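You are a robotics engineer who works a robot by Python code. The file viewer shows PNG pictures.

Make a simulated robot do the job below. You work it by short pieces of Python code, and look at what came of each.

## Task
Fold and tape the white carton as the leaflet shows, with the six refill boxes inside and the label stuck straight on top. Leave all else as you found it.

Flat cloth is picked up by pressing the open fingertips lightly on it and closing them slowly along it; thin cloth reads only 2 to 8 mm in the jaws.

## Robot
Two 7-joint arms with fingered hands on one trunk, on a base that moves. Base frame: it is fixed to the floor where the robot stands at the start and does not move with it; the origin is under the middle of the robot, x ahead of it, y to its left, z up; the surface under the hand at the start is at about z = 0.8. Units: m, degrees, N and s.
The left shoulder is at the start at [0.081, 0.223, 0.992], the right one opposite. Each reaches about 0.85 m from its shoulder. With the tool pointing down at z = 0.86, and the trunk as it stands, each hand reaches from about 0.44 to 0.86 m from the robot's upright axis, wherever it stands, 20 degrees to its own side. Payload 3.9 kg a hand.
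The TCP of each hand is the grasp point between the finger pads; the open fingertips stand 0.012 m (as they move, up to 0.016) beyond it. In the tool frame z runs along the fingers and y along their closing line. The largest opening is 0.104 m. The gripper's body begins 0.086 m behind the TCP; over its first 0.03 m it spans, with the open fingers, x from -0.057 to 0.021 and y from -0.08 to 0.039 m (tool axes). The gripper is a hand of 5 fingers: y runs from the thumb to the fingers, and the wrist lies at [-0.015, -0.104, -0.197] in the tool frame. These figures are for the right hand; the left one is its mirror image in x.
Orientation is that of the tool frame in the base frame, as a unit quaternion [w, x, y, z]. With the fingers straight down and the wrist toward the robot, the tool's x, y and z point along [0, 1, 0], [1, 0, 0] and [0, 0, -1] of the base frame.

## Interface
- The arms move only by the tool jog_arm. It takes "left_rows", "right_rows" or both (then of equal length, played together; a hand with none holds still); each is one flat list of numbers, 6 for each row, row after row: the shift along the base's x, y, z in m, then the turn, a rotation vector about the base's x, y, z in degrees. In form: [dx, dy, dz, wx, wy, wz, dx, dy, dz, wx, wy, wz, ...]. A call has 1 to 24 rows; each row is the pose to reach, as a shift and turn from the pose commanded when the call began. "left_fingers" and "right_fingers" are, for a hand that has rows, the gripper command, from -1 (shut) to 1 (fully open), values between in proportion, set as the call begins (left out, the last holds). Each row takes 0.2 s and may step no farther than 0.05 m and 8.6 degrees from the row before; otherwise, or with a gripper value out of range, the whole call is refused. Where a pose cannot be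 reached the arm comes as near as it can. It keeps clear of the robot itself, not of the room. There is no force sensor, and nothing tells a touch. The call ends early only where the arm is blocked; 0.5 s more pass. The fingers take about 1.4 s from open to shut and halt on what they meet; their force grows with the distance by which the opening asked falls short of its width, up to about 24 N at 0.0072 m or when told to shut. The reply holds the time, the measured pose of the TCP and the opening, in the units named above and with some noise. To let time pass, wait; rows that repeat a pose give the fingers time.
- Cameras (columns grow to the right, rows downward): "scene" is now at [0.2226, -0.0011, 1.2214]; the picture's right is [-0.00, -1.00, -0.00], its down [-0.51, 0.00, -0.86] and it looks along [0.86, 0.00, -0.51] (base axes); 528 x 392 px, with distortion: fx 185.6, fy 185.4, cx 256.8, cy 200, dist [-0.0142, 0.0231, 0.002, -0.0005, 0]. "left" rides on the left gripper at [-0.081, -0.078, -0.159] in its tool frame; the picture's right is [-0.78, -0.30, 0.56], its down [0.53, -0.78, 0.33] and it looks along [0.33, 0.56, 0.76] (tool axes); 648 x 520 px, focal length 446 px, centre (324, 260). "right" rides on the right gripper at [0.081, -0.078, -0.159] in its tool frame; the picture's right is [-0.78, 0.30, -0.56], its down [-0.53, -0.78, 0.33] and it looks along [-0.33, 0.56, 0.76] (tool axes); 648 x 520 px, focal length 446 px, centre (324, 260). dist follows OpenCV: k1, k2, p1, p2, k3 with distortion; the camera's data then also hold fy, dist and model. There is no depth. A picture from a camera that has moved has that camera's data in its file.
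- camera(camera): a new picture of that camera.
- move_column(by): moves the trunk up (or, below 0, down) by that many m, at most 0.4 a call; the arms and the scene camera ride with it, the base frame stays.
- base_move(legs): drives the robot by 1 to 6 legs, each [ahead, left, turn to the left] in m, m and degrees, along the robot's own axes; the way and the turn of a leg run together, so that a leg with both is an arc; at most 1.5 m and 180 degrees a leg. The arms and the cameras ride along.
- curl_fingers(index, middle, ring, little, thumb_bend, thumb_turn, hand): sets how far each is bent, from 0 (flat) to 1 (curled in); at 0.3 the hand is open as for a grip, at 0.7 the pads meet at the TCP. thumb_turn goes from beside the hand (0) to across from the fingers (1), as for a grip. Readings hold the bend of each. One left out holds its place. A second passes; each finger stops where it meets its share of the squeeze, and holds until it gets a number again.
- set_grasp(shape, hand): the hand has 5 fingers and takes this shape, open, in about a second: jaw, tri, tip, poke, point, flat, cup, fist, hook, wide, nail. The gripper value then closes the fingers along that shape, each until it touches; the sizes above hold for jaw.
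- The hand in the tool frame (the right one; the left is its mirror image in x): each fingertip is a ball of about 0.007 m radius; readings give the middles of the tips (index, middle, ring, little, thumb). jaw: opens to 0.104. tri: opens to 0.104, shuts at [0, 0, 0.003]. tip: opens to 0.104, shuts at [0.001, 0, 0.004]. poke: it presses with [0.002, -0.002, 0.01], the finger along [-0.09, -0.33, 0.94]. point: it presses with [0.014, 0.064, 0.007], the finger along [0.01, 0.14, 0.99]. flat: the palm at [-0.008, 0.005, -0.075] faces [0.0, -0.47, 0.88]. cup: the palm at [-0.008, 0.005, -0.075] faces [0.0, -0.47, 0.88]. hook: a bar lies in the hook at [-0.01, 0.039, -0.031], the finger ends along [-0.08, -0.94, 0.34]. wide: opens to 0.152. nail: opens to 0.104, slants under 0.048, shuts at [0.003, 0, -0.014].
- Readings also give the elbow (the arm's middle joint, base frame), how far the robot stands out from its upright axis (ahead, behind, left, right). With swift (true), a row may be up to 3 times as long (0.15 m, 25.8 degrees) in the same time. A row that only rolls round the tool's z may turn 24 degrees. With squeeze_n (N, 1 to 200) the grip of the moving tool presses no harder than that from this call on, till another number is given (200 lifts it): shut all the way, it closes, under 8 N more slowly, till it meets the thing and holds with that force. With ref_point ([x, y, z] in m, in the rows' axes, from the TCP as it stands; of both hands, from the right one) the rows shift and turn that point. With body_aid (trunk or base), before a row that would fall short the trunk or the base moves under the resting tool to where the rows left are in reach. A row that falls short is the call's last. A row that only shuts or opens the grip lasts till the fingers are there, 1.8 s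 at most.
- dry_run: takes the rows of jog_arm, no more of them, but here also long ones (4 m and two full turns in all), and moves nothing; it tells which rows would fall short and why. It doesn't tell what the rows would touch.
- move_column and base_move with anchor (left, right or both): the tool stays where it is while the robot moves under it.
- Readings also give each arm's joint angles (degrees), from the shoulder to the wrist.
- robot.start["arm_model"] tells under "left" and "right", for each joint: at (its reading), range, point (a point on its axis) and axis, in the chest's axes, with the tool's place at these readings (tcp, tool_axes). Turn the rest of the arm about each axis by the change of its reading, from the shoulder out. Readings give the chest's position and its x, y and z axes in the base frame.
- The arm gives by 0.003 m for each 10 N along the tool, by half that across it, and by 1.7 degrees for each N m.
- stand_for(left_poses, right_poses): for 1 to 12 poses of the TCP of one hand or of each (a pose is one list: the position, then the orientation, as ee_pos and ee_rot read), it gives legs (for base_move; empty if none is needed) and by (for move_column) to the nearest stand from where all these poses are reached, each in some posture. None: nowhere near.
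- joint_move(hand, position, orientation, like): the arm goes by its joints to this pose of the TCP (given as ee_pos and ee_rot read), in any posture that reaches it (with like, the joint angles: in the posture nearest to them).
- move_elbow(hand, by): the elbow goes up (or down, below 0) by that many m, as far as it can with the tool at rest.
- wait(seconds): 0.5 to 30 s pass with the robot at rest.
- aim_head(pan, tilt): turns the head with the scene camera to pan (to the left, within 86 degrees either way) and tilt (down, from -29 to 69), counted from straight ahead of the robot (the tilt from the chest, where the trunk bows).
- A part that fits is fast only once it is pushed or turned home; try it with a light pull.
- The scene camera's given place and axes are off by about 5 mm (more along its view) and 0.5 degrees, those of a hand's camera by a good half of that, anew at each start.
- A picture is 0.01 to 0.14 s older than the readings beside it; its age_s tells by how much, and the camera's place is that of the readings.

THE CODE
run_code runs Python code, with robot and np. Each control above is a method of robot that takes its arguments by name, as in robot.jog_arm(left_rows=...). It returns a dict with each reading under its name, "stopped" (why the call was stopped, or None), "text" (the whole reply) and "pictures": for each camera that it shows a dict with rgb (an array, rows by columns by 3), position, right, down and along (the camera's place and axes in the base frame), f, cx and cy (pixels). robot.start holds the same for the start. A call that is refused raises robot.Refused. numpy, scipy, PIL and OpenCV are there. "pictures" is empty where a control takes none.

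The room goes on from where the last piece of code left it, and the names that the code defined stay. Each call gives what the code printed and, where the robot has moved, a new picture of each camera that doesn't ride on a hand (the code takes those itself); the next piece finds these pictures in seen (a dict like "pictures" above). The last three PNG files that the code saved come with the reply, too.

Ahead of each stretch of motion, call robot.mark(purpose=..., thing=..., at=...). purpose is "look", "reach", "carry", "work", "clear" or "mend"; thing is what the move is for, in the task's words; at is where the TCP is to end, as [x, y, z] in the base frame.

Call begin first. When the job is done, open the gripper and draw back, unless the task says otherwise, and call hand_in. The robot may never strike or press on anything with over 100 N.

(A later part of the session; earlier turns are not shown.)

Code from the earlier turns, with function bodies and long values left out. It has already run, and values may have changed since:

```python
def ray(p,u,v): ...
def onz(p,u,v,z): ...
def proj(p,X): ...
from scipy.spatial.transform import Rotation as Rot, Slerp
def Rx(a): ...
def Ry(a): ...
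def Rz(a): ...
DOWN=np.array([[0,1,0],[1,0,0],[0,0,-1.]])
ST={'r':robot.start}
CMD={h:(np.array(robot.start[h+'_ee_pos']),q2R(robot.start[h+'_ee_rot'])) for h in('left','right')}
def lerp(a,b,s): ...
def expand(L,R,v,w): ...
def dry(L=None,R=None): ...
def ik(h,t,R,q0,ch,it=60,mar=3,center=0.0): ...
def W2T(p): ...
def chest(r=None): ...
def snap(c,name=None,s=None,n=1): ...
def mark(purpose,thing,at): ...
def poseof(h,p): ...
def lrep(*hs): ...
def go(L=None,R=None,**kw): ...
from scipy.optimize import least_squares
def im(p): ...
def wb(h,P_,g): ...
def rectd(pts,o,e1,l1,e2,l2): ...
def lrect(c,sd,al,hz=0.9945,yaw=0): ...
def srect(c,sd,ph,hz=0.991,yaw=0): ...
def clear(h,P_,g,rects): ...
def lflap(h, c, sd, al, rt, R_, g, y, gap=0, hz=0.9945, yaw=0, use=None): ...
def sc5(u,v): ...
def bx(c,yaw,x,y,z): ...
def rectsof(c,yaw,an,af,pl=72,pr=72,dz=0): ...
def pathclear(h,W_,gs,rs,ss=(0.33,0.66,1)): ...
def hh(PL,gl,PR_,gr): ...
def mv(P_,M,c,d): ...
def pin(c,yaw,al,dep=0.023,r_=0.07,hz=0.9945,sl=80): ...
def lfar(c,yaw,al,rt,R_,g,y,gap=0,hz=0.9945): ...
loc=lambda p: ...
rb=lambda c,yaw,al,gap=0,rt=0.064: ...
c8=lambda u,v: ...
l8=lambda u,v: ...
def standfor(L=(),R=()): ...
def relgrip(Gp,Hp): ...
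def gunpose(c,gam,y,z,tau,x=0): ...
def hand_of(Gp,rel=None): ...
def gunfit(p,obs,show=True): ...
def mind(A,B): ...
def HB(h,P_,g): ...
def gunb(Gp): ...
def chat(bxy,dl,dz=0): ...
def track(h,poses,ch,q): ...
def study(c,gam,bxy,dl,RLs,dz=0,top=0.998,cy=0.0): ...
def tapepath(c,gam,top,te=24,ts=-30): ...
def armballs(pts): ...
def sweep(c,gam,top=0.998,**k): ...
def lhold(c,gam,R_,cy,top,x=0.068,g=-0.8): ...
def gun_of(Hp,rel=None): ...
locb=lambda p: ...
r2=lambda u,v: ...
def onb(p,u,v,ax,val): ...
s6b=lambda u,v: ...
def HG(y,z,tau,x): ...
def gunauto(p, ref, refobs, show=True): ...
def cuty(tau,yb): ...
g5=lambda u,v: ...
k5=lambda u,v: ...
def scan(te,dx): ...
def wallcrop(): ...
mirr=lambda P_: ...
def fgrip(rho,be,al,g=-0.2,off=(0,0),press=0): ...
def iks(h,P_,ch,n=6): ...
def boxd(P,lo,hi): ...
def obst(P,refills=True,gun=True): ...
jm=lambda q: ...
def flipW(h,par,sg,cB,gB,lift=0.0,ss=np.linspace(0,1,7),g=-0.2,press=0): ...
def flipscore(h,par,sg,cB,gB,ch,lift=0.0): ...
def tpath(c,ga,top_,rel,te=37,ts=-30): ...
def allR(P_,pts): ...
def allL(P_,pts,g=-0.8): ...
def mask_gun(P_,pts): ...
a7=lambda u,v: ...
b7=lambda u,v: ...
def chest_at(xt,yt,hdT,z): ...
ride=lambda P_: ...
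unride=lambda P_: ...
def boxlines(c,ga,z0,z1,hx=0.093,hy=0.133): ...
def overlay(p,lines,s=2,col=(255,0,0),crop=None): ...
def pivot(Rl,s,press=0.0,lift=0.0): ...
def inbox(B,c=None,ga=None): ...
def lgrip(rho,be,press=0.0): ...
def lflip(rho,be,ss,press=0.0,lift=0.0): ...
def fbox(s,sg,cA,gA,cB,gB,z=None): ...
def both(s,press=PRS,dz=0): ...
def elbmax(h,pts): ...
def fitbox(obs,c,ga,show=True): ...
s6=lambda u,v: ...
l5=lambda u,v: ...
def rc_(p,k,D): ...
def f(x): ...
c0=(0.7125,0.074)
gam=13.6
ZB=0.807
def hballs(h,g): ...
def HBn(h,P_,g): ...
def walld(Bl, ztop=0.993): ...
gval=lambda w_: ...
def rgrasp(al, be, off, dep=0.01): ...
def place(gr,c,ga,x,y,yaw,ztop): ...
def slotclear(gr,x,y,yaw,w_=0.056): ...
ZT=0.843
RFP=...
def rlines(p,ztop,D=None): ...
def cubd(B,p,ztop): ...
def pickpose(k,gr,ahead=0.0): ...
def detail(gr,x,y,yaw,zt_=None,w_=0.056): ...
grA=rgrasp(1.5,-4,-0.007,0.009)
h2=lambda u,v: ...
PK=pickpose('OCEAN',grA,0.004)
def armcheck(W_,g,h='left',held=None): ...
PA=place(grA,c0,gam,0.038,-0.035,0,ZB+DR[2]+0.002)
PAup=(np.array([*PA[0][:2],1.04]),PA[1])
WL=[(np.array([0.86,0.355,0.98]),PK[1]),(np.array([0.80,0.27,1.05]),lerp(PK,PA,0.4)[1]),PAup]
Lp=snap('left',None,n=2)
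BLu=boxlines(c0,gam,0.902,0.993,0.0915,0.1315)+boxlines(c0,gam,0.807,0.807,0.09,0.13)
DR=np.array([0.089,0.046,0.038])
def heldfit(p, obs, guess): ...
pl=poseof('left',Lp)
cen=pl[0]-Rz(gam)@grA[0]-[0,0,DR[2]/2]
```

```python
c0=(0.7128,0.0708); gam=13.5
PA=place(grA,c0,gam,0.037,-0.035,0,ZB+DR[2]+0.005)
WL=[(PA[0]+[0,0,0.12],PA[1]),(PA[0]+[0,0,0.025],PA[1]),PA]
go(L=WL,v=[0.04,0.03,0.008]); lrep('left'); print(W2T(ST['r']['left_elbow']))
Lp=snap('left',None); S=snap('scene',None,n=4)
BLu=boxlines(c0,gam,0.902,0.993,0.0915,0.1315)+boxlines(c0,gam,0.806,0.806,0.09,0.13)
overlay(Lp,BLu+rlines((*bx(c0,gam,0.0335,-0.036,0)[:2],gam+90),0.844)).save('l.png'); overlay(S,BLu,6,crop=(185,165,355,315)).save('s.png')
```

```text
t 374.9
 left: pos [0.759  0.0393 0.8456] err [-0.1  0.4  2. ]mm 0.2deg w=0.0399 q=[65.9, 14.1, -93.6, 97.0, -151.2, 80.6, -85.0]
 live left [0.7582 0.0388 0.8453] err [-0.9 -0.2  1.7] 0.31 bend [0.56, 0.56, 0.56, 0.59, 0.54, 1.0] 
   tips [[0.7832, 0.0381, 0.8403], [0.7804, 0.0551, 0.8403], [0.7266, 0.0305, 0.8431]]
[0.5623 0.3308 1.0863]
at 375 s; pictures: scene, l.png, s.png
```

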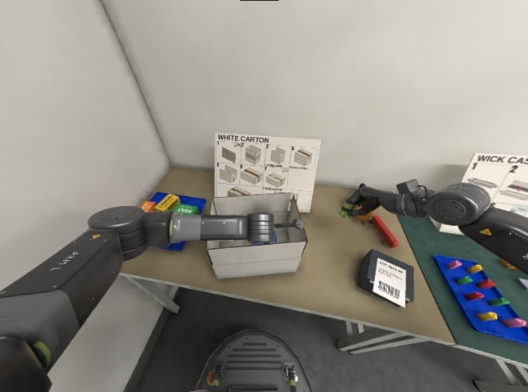

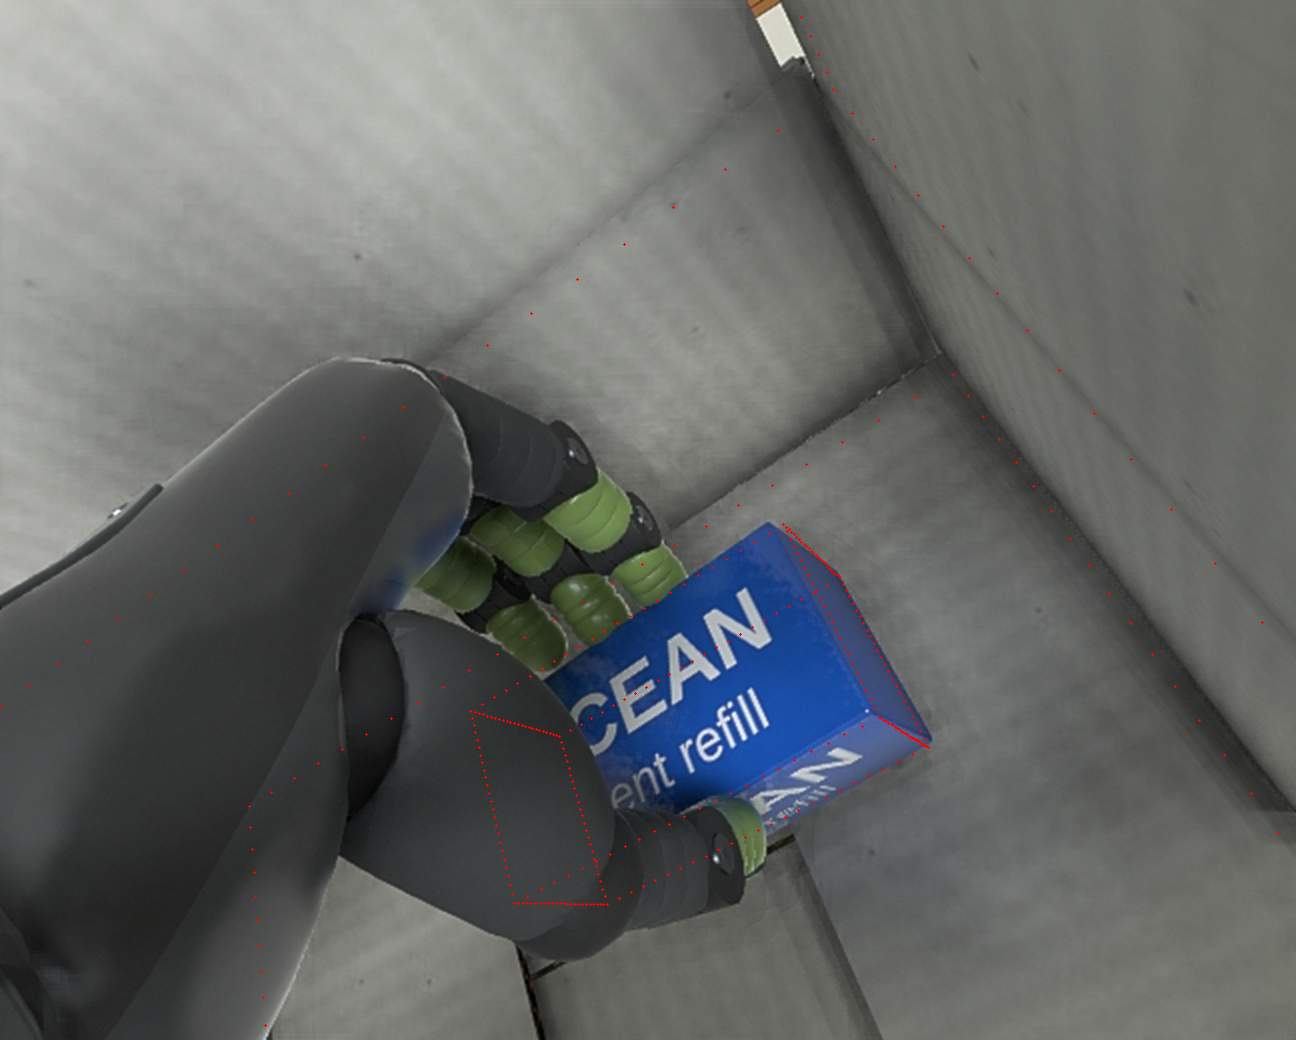

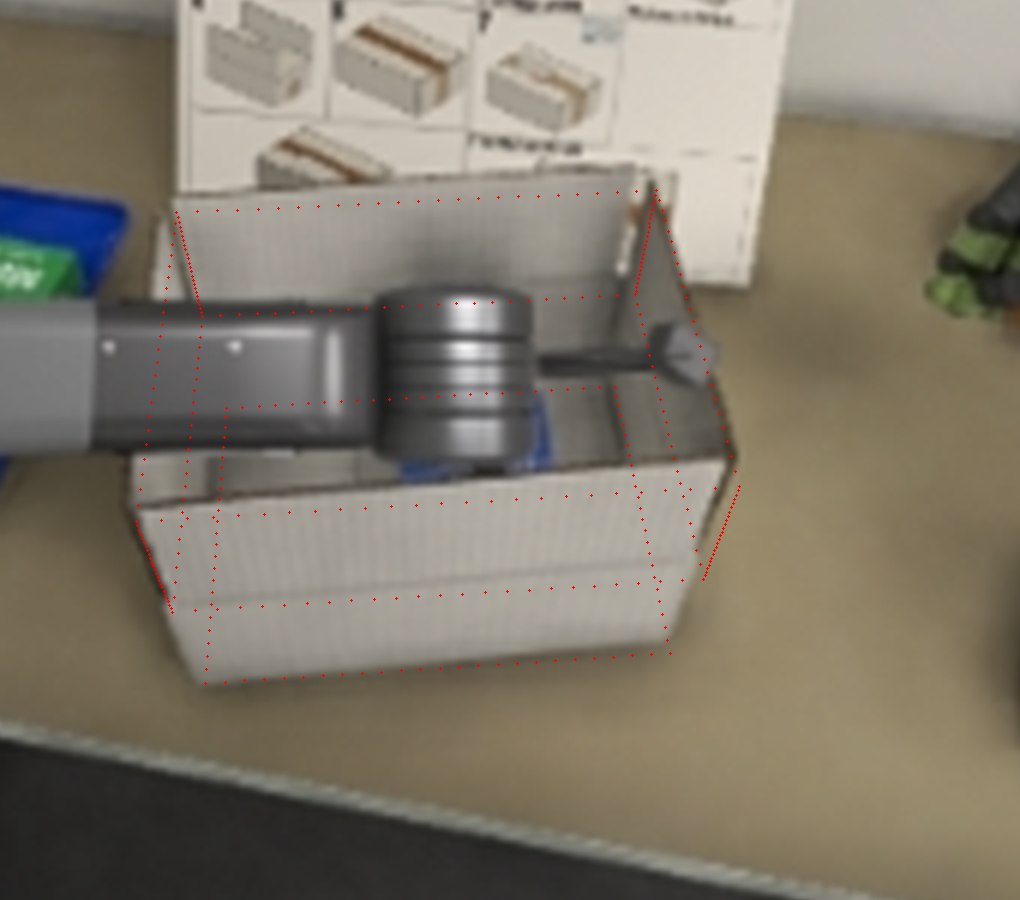

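```python
mark('clear','OCEAN refill box',PA[0]+[0,0,0.18])
bk=Rz(gam)@[-0.003,0,0]
go(L=[PA],lf=gval(0.055),quiet=True); print(ST['r']['left_fingertips'])
go(L=[(PA[0]+bk+[0,0,0.02],PA[1]),(PA[0]+bk*2+[0,0,0.18],PA[1])],v=[0.015,0.04])
Lp=snap('left',None,n=2)
overlay(Lp,BLu+rlines((*bx(c0,gam,0.0335,-0.036,0)[:2],gam+90),0.844)).save('l.png')
```

```text
[[-0.0059, 0.0343, 0.0043], [0.0114, 0.0371, 0.0046], [0.0283, 0.0356, -0.0002], [0.0424, 0.0356, -0.0116], [-0.0001, -0.035, 0.0029]]
t 378.7
 left: pos [0.7529 0.0382 1.0236] err [-0.4  0.7  0. ]mm 0.2deg w=0.0548 q=[80.8, 14.2, -79.5, 107.3, -133.0, 98.1, -89.5]
at 379 s; pictures: scene, l.png
```

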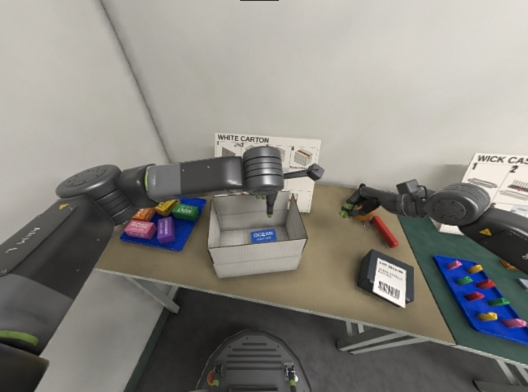

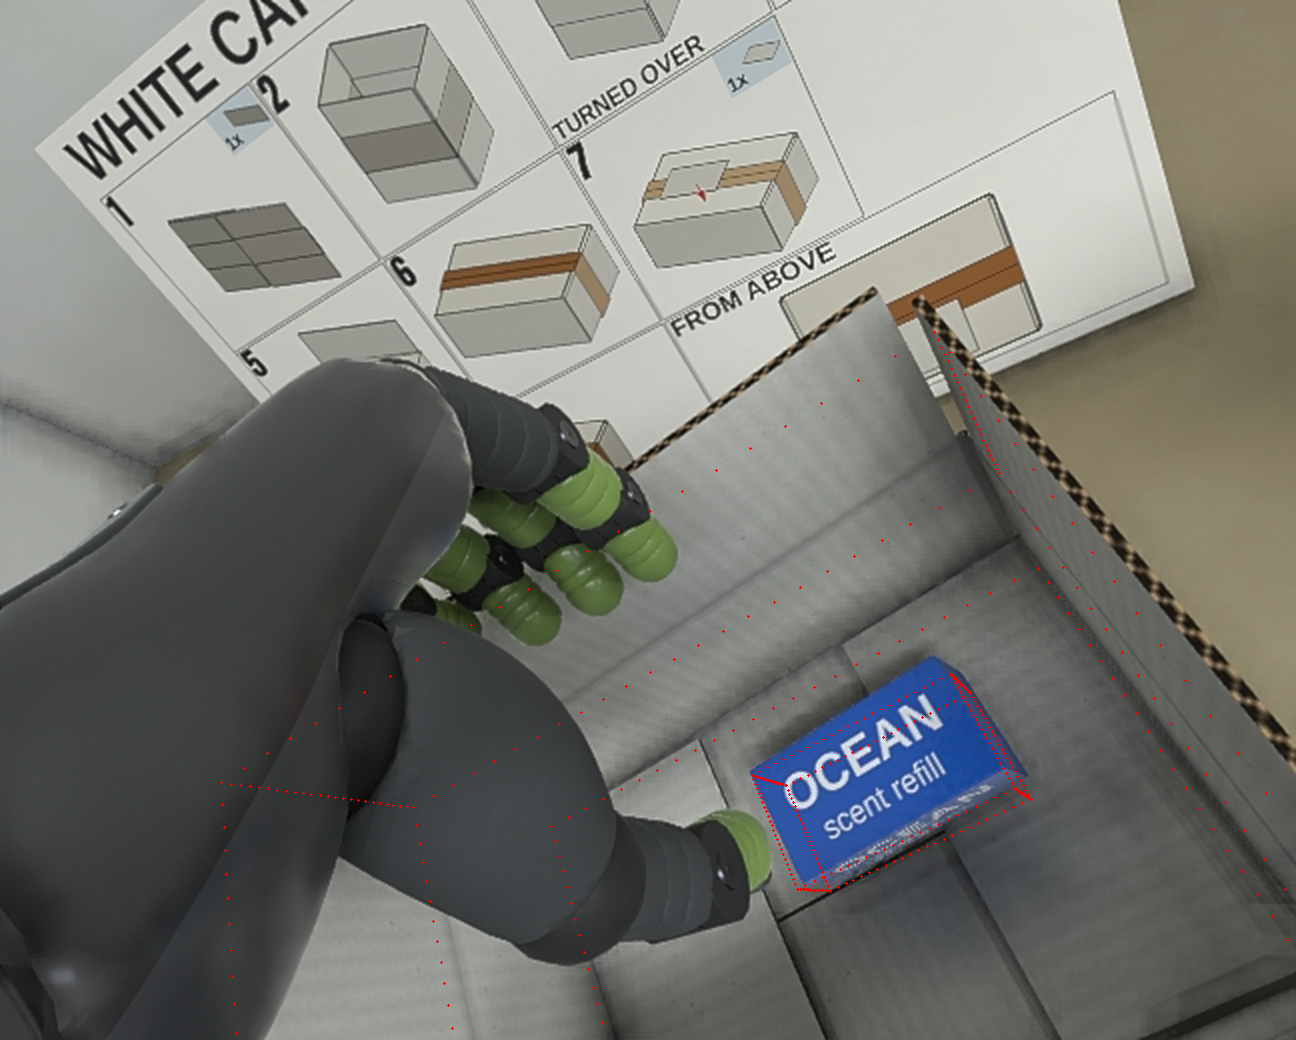

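```python
c1,g1=fitbox([(Lp,h2(1017,537),(0.09,-0.13,0.805),1),(Lp,h2(966,436),(0.09,-0.13,0.899),1),(Lp,h2(779,920),(0,0.04,0.805),1),(Lp,h2(701,739),(0.087,0.04,0.806),1),(Lp,h2(843,645),(0.087,-0.04,0.806),1),(Lp,h2(875,291),(0.0915,-0.127,0.992),0.5)],c0,gam)
print('old-frame shift',locb([*c1,0]))
c0,gam=c1,g1
print('OCEAN',[locb(onz(Lp,*h2(*uv),0.843)).tolist() for uv in((752,772),(934,656),(1000,771),(803,886))])
t_,R_=poseof('left',Lp); o_=R_.T@(Lp['position']-t_)
def ontool(p,uv,x):
    t_,R_=poseof('left',p); o,d=ray(p,*uv); o=R_.T@(o-t_); d=R_.T@d; return (o+d*(x-o[0])/d[0]).round(4)
for nm_,uv,x in(('tip c',(650,553),-0.006),('tip outer',(673,535),-0.006),('dip c',(632,495),-0.014),('dip outer',(632,472),-0.007),('pip c',(566,434),-0.017),('pip outer',(555,405),-0.009),('prox outer',(435,370),-0.011),('palm top',(350,358),-0.011),('palm top',(400,362),-0.011),('thumb ip c',(728,872),-0.008),('thumb outer',(735,925),0),('thumb2',(590,960),-0.003)):
    print(nm_,ontool(Lp,h2(*uv),x))
print(hballs('left',gval(0.055))[0][:4],hballs('left',gval(0.055))[0][16:19])
```

```text
box [ 0.7246  0.0671 17.2933] res mm [-1.1 -2.2  1.6  1.6  1.1  0.1 -1.3 -1.  -1.   1.3  1.5  0.6]
old-frame shift [ 0.0106 -0.0064  0.    ]
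OCEAN [[0.0481, 0.0114, 0.843], [0.0501, -0.0755, 0.843], [0.0024, -0.073, 0.843], [0.0009, 0.0124, 0.843]]
tip c [-0.006   0.034   0.0047]
tip outer [-0.006   0.0465  0.0221]
dip c [-0.014   0.0391 -0.011 ]
dip outer [-0.007   0.0615  0.0095]
pip c [-0.017   0.0408 -0.0374]
pip outer [-0.009   0.0646 -0.0228]
prox outer [-0.011   0.0452 -0.0666]
palm top [-0.011   0.0341 -0.0871]
palm top [-0.011   0.0411 -0.0756]
thumb ip c [-0.008  -0.0436 -0.0152]
thumb outer [ 0.     -0.0496 -0.0037]
thumb2 [-0.003  -0.0548 -0.0526]
[[-0.006   0.034   0.0041  0.007 ]
 [-0.0085  0.0394 -0.0098  0.008 ]
 [-0.011   0.0416 -0.0366  0.0095]
 [-0.011   0.024  -0.072   0.013 ]] [[-0.     -0.035   0.0033  0.007 ]
 [-0.     -0.0422 -0.0167  0.009 ]
 [-0.003  -0.0442 -0.0552  0.014 ]]
at 379 s; pictures: none, as the robot has not moved
```

```python
_hb=hballs
def hballs(h,g):
    B,nm=_hb(h,g)
    for i,n_ in enumerate(nm):
        if n_.endswith('pip') or (n_.endswith('mcp') and n_!='tmcp'): B[i,1]+=0.007
    return B,nm
INB={'OCEAN':(0.025,-0.031,90,0.844)}
def tray_clear(P_,w_,skip):
    B=HBn('left',P_,gval(w_)); nm=hballs('left',0)[1]; out=[]
    for k in RFP:
        if k in INB: continue
        d=np.min([cubd(B+[0,0,dz,0],RFP[k],ZT) for dz in(0,0.015,0.03)],0); out.append(f'{k}:{d.min()*1000:.0f}({nm[d.argmin()]})')
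    return ' '.join(out)+' low %.3f wall %.3f'%((B[:,2]-B[:,3]).min(),0.62-(B[:,1]+B[:,3]).max())
grS=rgrasp(2,-3,-0.004,0.015)
print(detail(grS,0.024,-0.031,0,0.844+0.039))
PK=pickpose('LEMON',grS,0.0); print(tray_clear(PK,0.06,'LEMON'))
PKup=(PK[0]+[0,0,0.06],PK[1])
WL=[(np.array([0.79,0.22,1.035]),lerp(CMD['left'],PK,0.3)[1]),(np.array([0.83,0.39,0.99]),lerp(CMD['left'],PK,0.8)[1]),PKup]
res=armcheck(WL+[PK],0.15); print(res[:,3].round(3))
r=dry(L=WL+[PK])
```

```text
N:24(neck) F:5(lpip) R:27(cam) L:101(lmcp)
MINT:1(tip_) LEMON:7(mtip) LAV:57(tip_) ROSE:72(ldip) PEACH:-3(rdip) low 0.816 wall 0.074
err 0.0 jm 17 arm-box 0.132 hand-box 0.021 elbowworst 0.101 wall 0.074 leaf 0.127 end q [  66.   32.  -79.   52. -141.   75.  -82.] elbow [0.52 0.42 1.11]
[0.024 0.021 0.027 0.038 0.035 0.025 0.038 0.067 0.095 0.126 0.146 0.148 0.144 0.147 0.134 0.125]
every row is in reach
left fingertips at the last pose, as now bent (base frame): [[0.979, 0.228, 0.826], [0.965, 0.237, 0.825], [0.95, 0.246, 0.828], [0.938, 0.255, 0.839], [0.939, 0.171, 0.829]]
at 379 s; pictures: scene
```

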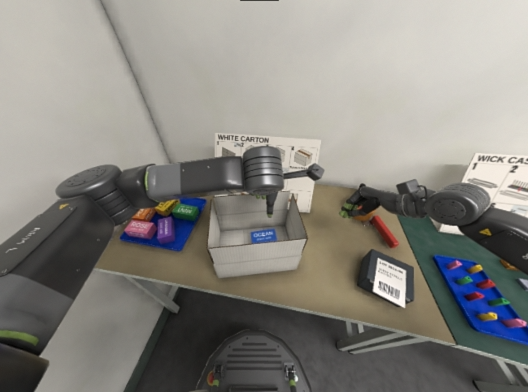

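```python
RFP['MINT']=(0.8255,0.3805,87.8)
PK=pickpose('MINT',grS,0.0); print(tray_clear(PK,0.06,'MINT'))
PKup=(PK[0]+[0,0,0.06],PK[1])
WL=[(np.array([0.775,0.22,1.035]),lerp(CMD['left'],PK,0.4)[1]),(np.array([0.81,0.34,0.985]),lerp(CMD['left'],PK,0.8)[1]),PKup]
res=armcheck(WL+[PK],0.15)
mark('reach','MINT refill box',PK[0])
go(L=WL,lf=gval(0.06),v=0.045)
Lp=snap('left',None,n=2)
overlay(Lp,sum([rlines(RFP[k],ZT) for k in RFP if k not in INB],[])).save('l.png')
```

```text
MINT:7(mtip) LEMON:19(ldip) LAV:29(tip_) ROSE:90(tip_) PEACH:103(ldip) low 0.816 wall 0.167
err 0.0 jm 15 arm-box 0.153 hand-box 0.022 elbowworst 0.060 wall 0.066 leaf 0.117 end q [  62.   47.  -78.   76. -117.   42. -157.] elbow [0.45 0.48 1.11]
t 382.1
 left: pos [0.8252 0.3782 0.8918] err [-0.8  1.6  1.5]mm 0.2deg w=0.0582 q=[66.3, 50.8, -76.1, 82.3, -114.8, 48.9, -156.3]
at 382 s; pictures: scene, l.png
```

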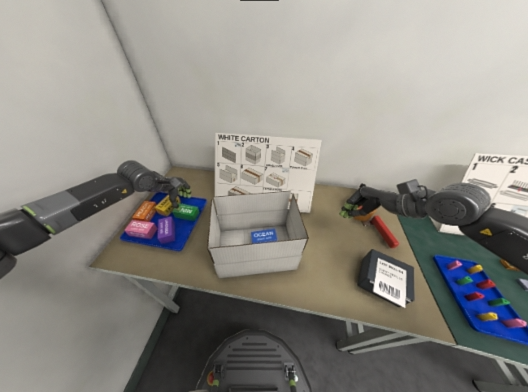

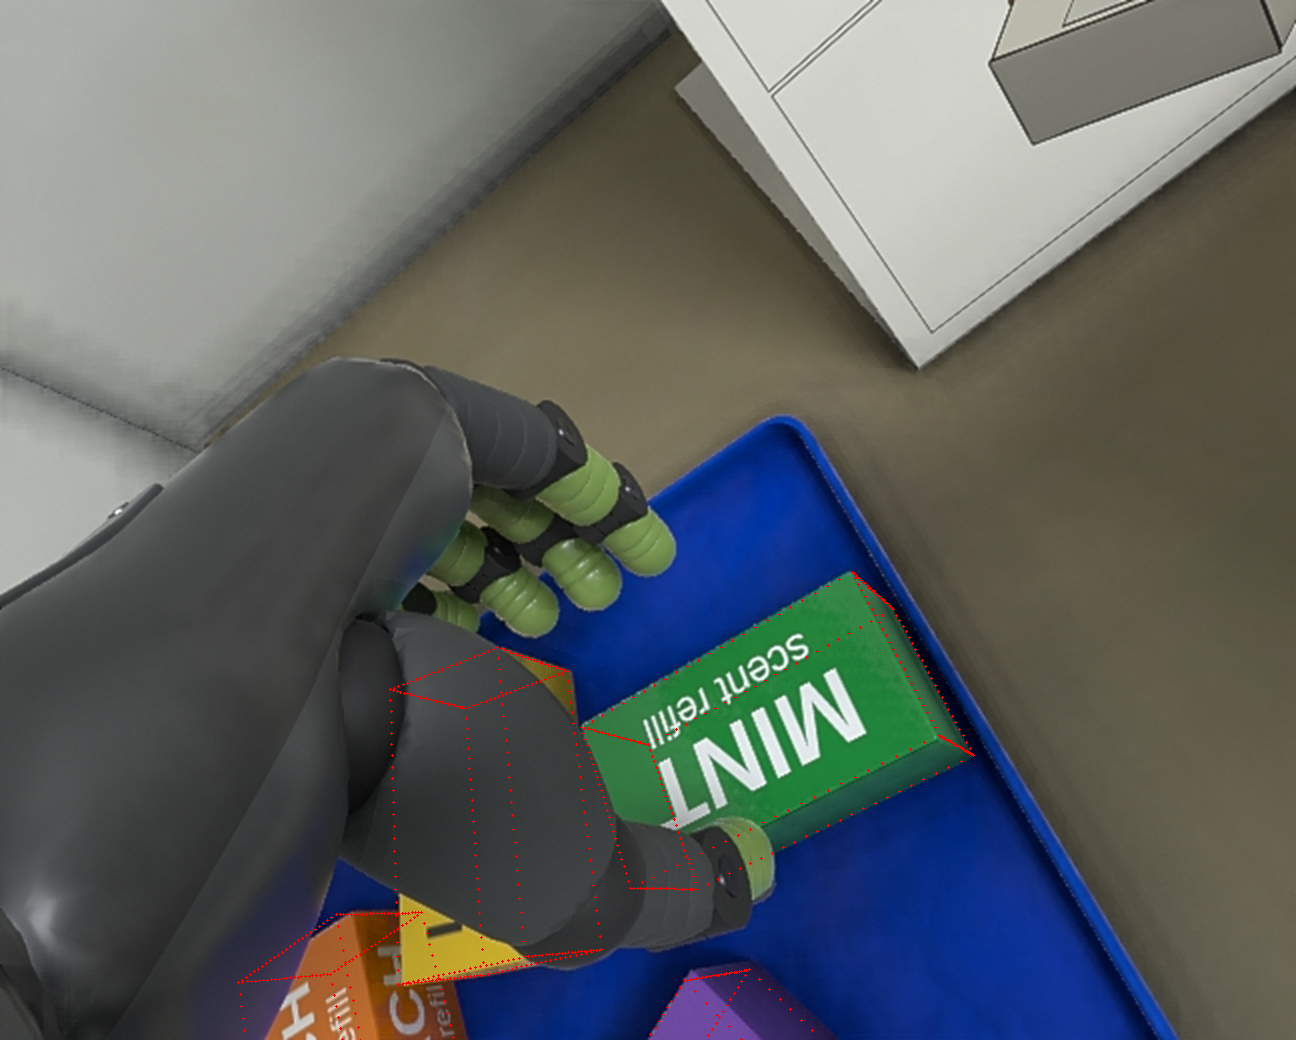

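```python
L_m=Lp
go(L=[(PK[0]+[0,0,0.02],PK[1]),PK],v=[0.022,0.01],quiet=True)
go(L=[PK],lf=-1,squeeze_n=15); print(ST['r']['left_fingertips'])
PA=place(grS,c0,gam,0.024,-0.031,0,0.844+DR[2]); PAup=(np.array([*PA[0][:2],1.04]),PA[1])
mark('carry','MINT refill box',PA[0])
WL=[(PK[0]+[0,0,0.05],PK[1]),(np.array([0.815,0.345,0.98]),PK[1]),(np.array([0.78,0.26,1.045]),lerp(PK,PA,0.4)[1]),PAup]
go(L=WL,v=[0.025,0.045,0.045,0.045]); print(ST['r']['left_fingertips'])
Lp=snap('left',None,n=2)
def heldlines(gr,yaw_long=90):
    t_,R_=poseof('left',Lp); M=R_@gr[1].T; o=t_-M@gr[0]
    return [(o+M@a,o+M@b) for a,b in boxlines((0,0),yaw_long,-DR[2],0,DR[0]/2,DR[1]/2)]
def boxover(): return boxlines(c0,gam,0.90,0.991,0.0915,0.1315)+boxlines(c0,gam,0.806,0.806,0.088,0.13)+sum([rlines((*bx(c0,gam,v[0],v[1],0)[:2],gam+v[2]),v[3]) for v in INB.values()],[])
overlay(Lp,boxover()+heldlines(grS)).save('l.png')
```

```text
t 384.5
 left: pos [0.8263 0.3785 0.8303] err [0.4 1.9 0. ]mm 0.3deg w=0.0429 q=[61.1, 47.8, -77.6, 76.3, -117.0, 41.9, -157.3]
[[-0.0067, 0.0275, 0.0036], [0.0114, 0.0281, 0.0044], [0.0279, 0.0266, -0.0002], [0.0425, 0.0265, -0.0118], [-0.0008, -0.0312, 0.0023]]
t 387.6
 left: pos [0.7576 0.0419 1.0404] err [-0.9  0.8  0.4]mm 0.5deg w=0.0399 q=[84.0, 13.1, -80.1, 105.1, -129.8, 100.3, -87.3]
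[[-0.0067, 0.0275, 0.0036], [0.0106, 0.0268, 0.0037], [0.0279, 0.0266, -0.0002], [0.0421, 0.0253, -0.0117], [-0.001, -0.0308, 0.0025]]
at 388 s; pictures: scene, l.png
```

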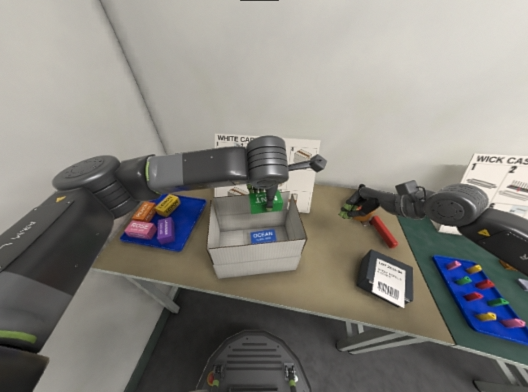

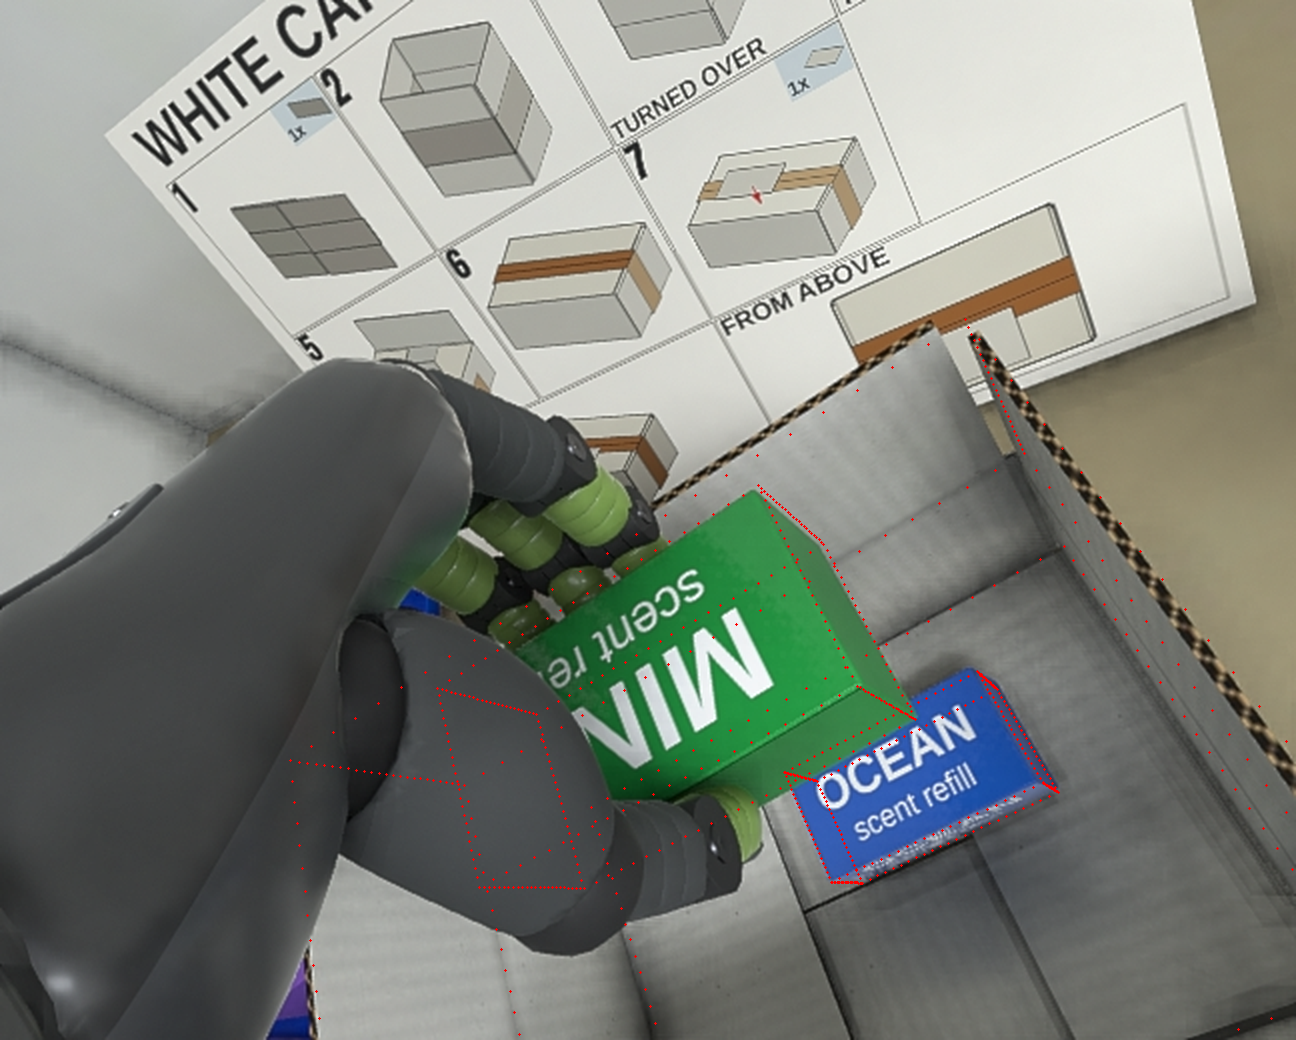

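```python
def setdown(PA,what,w_=0.055,up=1.025):
    go(L=[(PA[0]+[0,0,0.02],PA[1]),PA],v=[0.035,0.007]); lrep('left')
    mark('clear',what,[*PA[0][:2],up])
    go(L=[PA],lf=gval(w_),quiet=True)
    go(L=[(PA[0]+[0,0,0.02],PA[1]),(np.array([*PA[0][:2],up]),PA[1])],v=[0.015,0.04],quiet=True)
setdown(PA,'MINT refill box'); INB['MINT']=(0.024,-0.031,90,0.882)
Lp=snap('left',None,n=2); overlay(Lp,boxover()).save('l.png')
```

```text
t 389.6
 left: pos [0.7588 0.0414 0.8704] err [0.3 0.3 1.1]mm 0.4deg w=0.0398 q=[70.2, 12.9, -94.7, 98.0, -146.4, 84.7, -81.2]
 live left [0.7567 0.0404 0.8696] err [-1.8 -0.7  0.3] 0.44 bend [0.55, 0.55, 0.55, 0.58, 0.55, 1.0] 
   tips [[0.7849, 0.0418, 0.8654], [0.7796, 0.0594, 0.8644], [0.7277, 0.0314, 0.8669]]
at 393 s; pictures: scene, l.png
```

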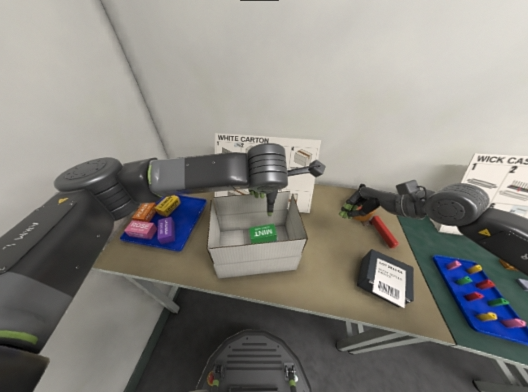

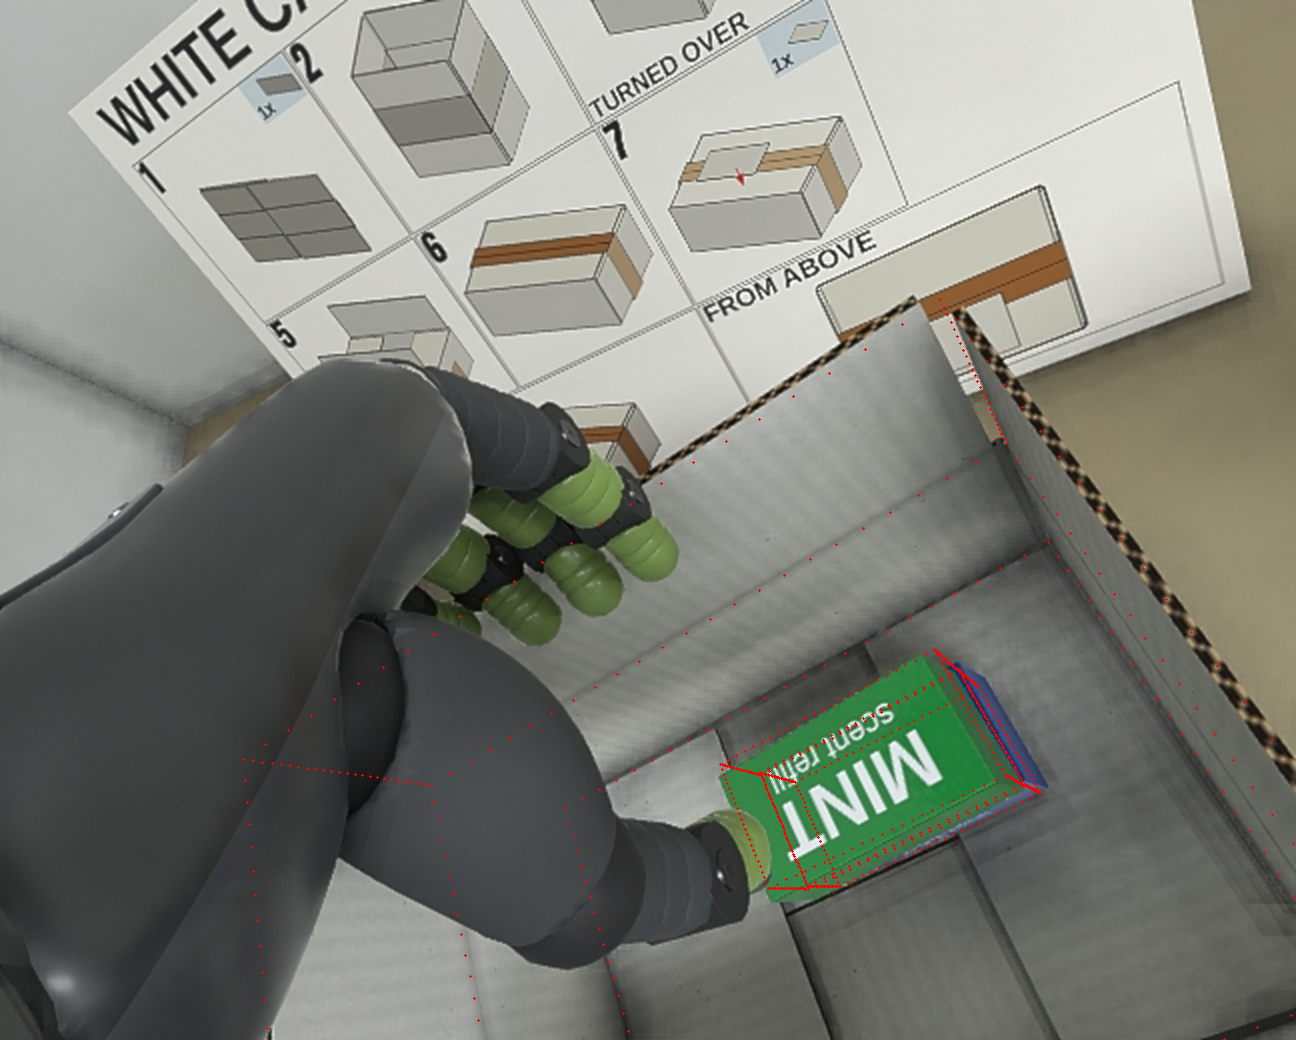

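```python
INB['MINT']=(0.021,-0.028,90,0.882)
def inb_clear(gr,x,y,yaw,zt_,w_):
    B=HBn('left',place(gr,(0,0),0,x,y,yaw,zt_),gval(w_)); nm=hballs('left',0)[1]; out=[]
    for k,v in INB.items():
        d=np.min([cubd(B+[0,0,dz,0],v[:3],v[3]) for dz in(0,0.015,0.03)],0); out.append(f'{k}:{d.min()*1000:.0f}({nm[d.argmin()]})')
    return ' '.join(out)
for al,be,dep in((0,-2,0.013),(0,-4,0.013),(3,-3,0.013)):
    g_=rgrasp(al,be,-0.004,dep)
    for x in(-0.012,-0.02): print(al,be,x,detail(g_,x,0.063,90,0.845),'|',inb_clear(g_,x,0.063,90,0.845,0.056))
def egrasp(al,be,off,dep):
    R_=DOWN@Ry(be)@Rx(al); B,nm=hballs('left',gval(0.088)); p=B[:,:3]@R_.T; i,t,m=nm.index('itip'),nm.index('ttip'),nm.index('mtip')
    return np.array([-(p[i,0]+p[t,0])/2,off-p[t,1],-dep-max(p[i,2],p[t,2],p[m,2])]),R_
for al,be in((0,-2),(4,-3),(4,-6)):
    g_=egrasp(al,be,-0.006,0.013)
    for x,y in((-0.03,-0.025),(-0.03,-0.015)): print('E',al,be,x,y,detail(g_,x,y,90,0.845,0.098),'|',inb_clear(g_,x,y,90,0.845,0.098))
grX=rgrasp(1,-3,-0.004,0.013); PK=pickpose('LAV',grX); print(tray_clear(PK,0.06,'LAV'))
PA=place(grX,c0,gam,-0.014,0.063,90,0.845); PAup=(np.array([*PA[0][:2],1.04]),PA[1]); PKup=(PK[0]+[0,0,0.06],PK[1])
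WL=[(np.array([0.75,0.20,1.035]),lerp(CMD['left'],PK,0.4)[1]),(np.array([0.735,0.36,0.995]),lerp(CMD['left'],PK,0.85)[1]),PKup]
res=armcheck(WL+[PK],0.15); print(res[:,2].round(3),res[:,3].round(3))
res=armcheck(WL+[PK,(PK[0]+[0,0,0.15],PK[1]),(np.array([0.72,0.3,1.045]),PK[1]),PAup,PA],0.0); print(res[-8:,2].round(3))
```

```text
0 -2 -0.012 N:19(lmcp) F:-0(cam2) R:51(wrist) L:8(lpip) | OCEAN:6(tip_) MINT:-4(tmcp)
0 -2 -0.02 N:11(lmcp) F:6(cam2) R:51(wrist) L:8(lpip) | OCEAN:13(tip_) MINT:2(tmcp)
0 -4 -0.012 N:17(lmcp) F:6(cam2) R:50(wrist) L:8(lpip) | OCEAN:7(tip_) MINT:-2(tmcp)
0 -4 -0.02 N:9(lmcp) F:12(cam2) R:50(wrist) L:8(lpip) | OCEAN:13(tip_) MINT:4(tmcp)
3 -3 -0.012 N:18(lmcp) F:5(cam) R:62(wrist) L:6(lpip) | OCEAN:8(tip_) MINT:-1(tmcp)
3 -3 -0.02 N:10(lmcp) F:11(cam2) R:62(wrist) L:6(lpip) | OCEAN:14(tip_) MINT:4(tmcp)
E 0 -2 -0.03 -0.025 N:3(lmcp) F:12(cam2) R:-9(wrist) L:84(lpip) | OCEAN:19(idip) MINT:10(tmcp)
E 0 -2 -0.03 -0.015 N:3(lmcp) F:12(cam2) R:-7(wrist) L:74(rpip) | OCEAN:19(ttip) MINT:10(tmcp)
E 4 -3 -0.03 -0.025 N:2(lmcp) F:17(cam2) R:-3(wrist) L:81(lpip) | OCEAN:19(itip) MINT:11(imcp)
E 4 -3 -0.03 -0.015 N:2(lmcp) F:17(cam2) R:1(wrist) L:71(lpip) | OCEAN:19(ttip) MINT:11(tmcp)
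E 4 -6 -0.03 -0.025 N:-3(p4) F:27(cam2) R:-5(wrist) L:81(lpip) | OCEAN:19(itip) MINT:14(imcp)
E 4 -6 -0.03 -0.015 N:-3(p4) F:27(cam2) R:-0(wrist) L:71(lpip) | OCEAN:19(ttip) MINT:14(tmcp)
LEMON:75(idip) LAV:7(mtip) ROSE:-1(idip) PEACH:59(ipip) low 0.820 wall 0.140
err 0.3 jm 3 arm-box 0.067 hand-box 0.021 elbowworst 0.105 wall 0.109 leaf 0.169 end q [  76.   37. -103.   75. -116.   97.  -27.] elbow [0.51 0.44 1.15]
[0.169 0.172 0.175 0.178 0.186 0.194 0.192 0.189 0.184 0.178 0.172 0.168 0.165 0.137 0.114 0.1   0.081 0.067] [0.029 0.027 0.026 0.027 0.027 0.031 0.031 0.021 0.024 0.038 0.056 0.073 0.093 0.108 0.107 0.093 0.074 0.06 ]
err 0.3 jm 3 arm-box 0.027 hand-box 0.005 elbowworst 0.097 wall 0.101 leaf 0.151 end q [  85.    1. -119.   81.  -94.   96.    1.] elbow [0.6  0.26 1.18]
[0.217 0.211 0.178 0.145 0.112 0.081 0.052 0.027]
at 393 s; pictures: none, as the robot has not moved
```

```python
grX=rgrasp(1,-3,0.004,0.014); PK=pickpose('LAV',grX,-0.002); print(tray_clear(PK,0.058,'LAV'))
PKup=(PK[0]+[0,0,0.06],PK[1])
WL=[(np.array([0.76,0.20,1.03]),lerp(CMD['left'],PK,0.3)[1]),(np.array([0.745,0.35,0.985]),lerp(CMD['left'],PK,0.7)[1]),PKup]
res=armcheck(WL+[PK],0.15); print(res[:,1].round())
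r=dry(L=WL+[PK])
if 'fall short' not in r['text']:
    mark('reach','LAVENDER refill box',PK[0])
    go(L=WL,lf=gval(0.058),v=0.045,w=8); print(W2T(ST['r']['left_elbow']))
    Lp=snap('left',None,n=2)
    overlay(Lp,sum([rlines(RFP[k],ZT) for k in RFP if k not in INB],[])).save('l.png')
```

```text
LEMON:81(idip) LAV:4(mtip) ROSE:5(idip) PEACH:67(ipip) low 0.819 wall 0.146
err 0.2 jm 3 arm-box 0.063 hand-box 0.014 elbowworst 0.103 wall 0.106 leaf 0.167 end q [  68.   38.  -89.   77. -125.  103.  -29.] elbow [0.49 0.45 1.12]
[14. 12.  9.  7.  6.  4.  3.  3.  3.  3.  3.  3.  3.  4.  4.  5.  8. 12.]
every row is in reach
left fingertips at the last pose, as now bent (base frame): [[0.816, 0.217, 0.828], [0.799, 0.214, 0.827], [0.782, 0.212, 0.829], [0.767, 0.21, 0.841], [0.823, 0.149, 0.83]]
t 396.6
 left: pos [0.7265 0.4175 0.8926] err [0.5 1.8 0.8]mm 0.5deg w=0.0563 q=[83.0, 40.5, -102.8, 83.4, -112.2, 103.3, -25.2]
[0.5053 0.4623 1.1866]
at 397 s; pictures: scene, l.png
```

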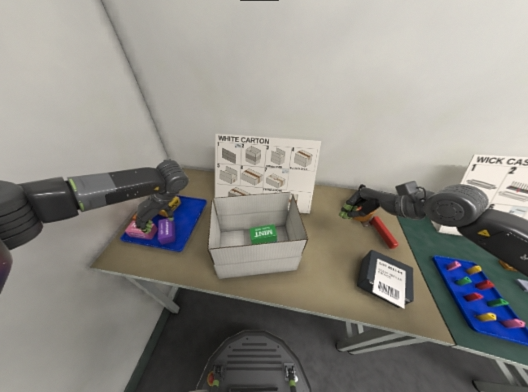

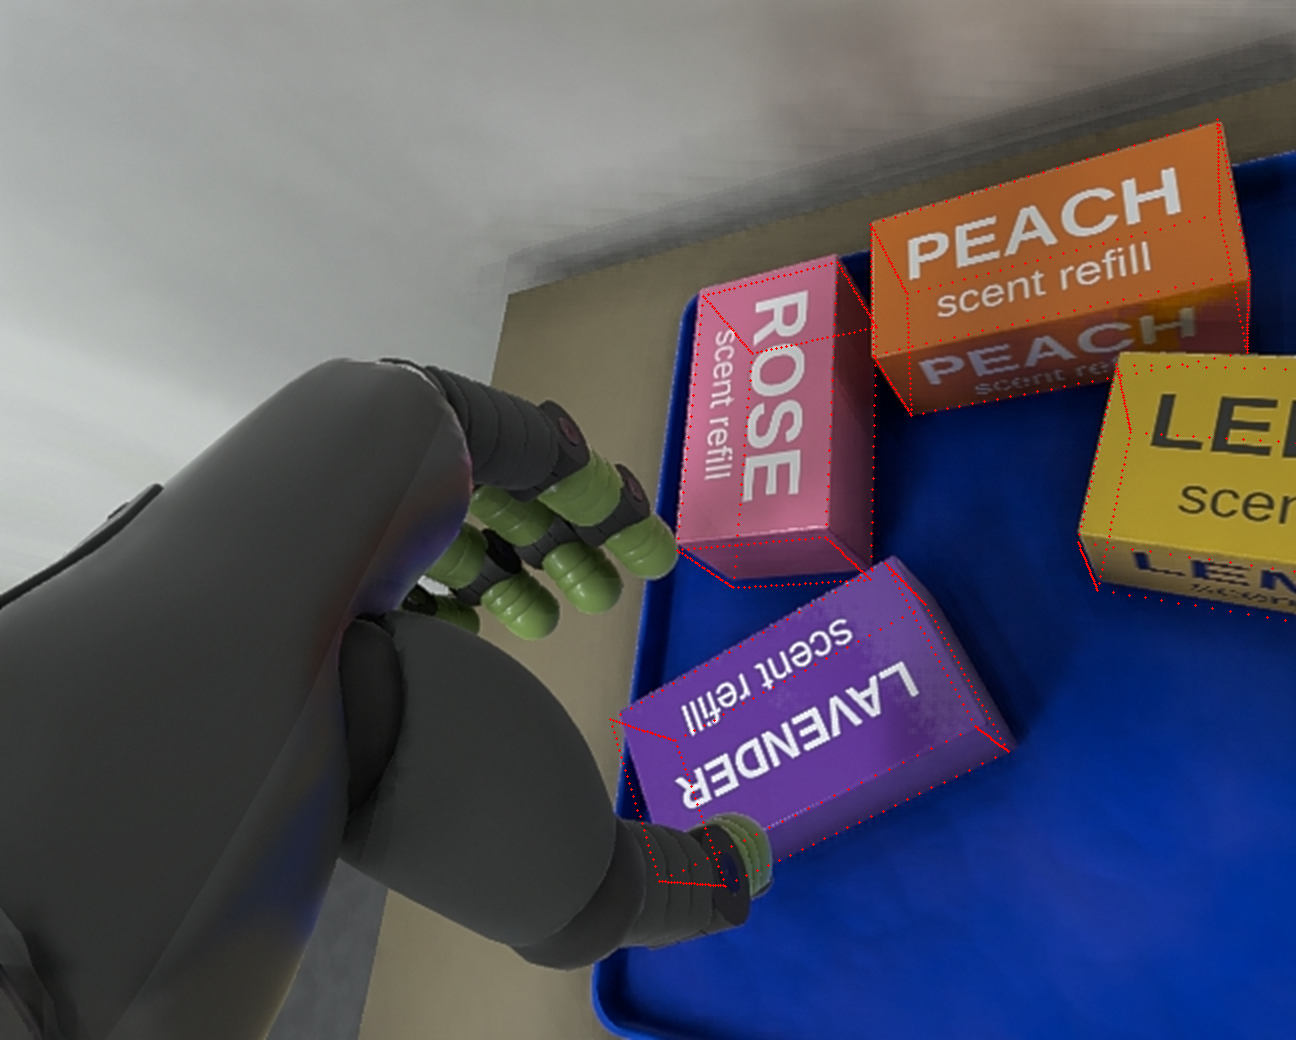

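```python
L_l=Lp; RFP['LAV']=(0.7310,0.4202,28.5); RFP['ROSE']=(0.717,0.515,90.8)
PK=pickpose('LAV',grX,-0.002)
PA=place(grX,c0,gam,-0.011,0.063,90,0.845); PAup=(np.array([*PA[0][:2],1.036]),PA[1])
WL=[(PK[0]+[0,0,0.05],PK[1]),(np.array([0.725,0.385,0.985]),lerp(PK,PA,0.5)[1]),(np.array([0.715,0.29,1.04]),PA[1]),PAup]
r=dry(L=[PK]+WL+[PA])
go(L=[(PK[0]+[0,0,0.02],PK[1]),PK],v=[0.022,0.01],quiet=True)
go(L=[PK],lf=-1,squeeze_n=15); print(ST['r']['left_fingertips'])
mark('carry','LAVENDER refill box',PA[0])
go(L=WL,v=[0.025,0.045,0.045,0.045]); print(ST['r']['left_fingertips'],W2T(ST['r']['left_elbow']))
Lp=snap('left',None,n=2); overlay(Lp,boxover()+heldlines(grX)).save('l.png')
res=armcheck([PA],gval(0.046))
```

```text
every row is in reach
left fingertips at the last pose, as now bent (base frame): [[0.703, -0.051, 0.83], [0.686, -0.051, 0.829], [0.668, -0.05, 0.831], [0.654, -0.048, 0.843], [0.697, -0.122, 0.832]]
t 399.0
 left: pos [0.7272 0.4181 0.8318] err [-0.9  1.2 -0. ]mm 0.2deg w=0.0416 q=[77.1, 37.3, -104.4, 76.9, -115.1, 96.9, -25.0]
[[-0.0066, 0.027, 0.0038], [0.0106, 0.0266, 0.003], [0.0268, 0.0262, 0.0014], [0.0422, 0.0273, -0.0117], [-0.0016, -0.0299, 0.0027]]
t 402.1
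 left: pos [0.6912 0.1237 1.038 ] err [-0.   0.5  2. ]mm 0.2deg w=0.0404 q=[115.9, 3.6, -116.6, 94.1, -69.1, 101.6, -2.1]
[[-0.0066, 0.027, 0.0038], [0.011, 0.0273, 0.0035], [0.0283, 0.0272, -0.0002], [0.0421, 0.0236, -0.0128], [0.0015, -0.029, 0.0027]] [0.5784 0.2724 1.3528]
err 0.0 jm 16 arm-box 0.023 hand-box 0.008 elbowworst 0.260 wall 0.299 leaf 0.156 end q [  93.   -4. -130.   83.  -83.   87.    2.] elbow [0.61 0.24 1.22]
at 402 s; pictures: scene, l.png
```

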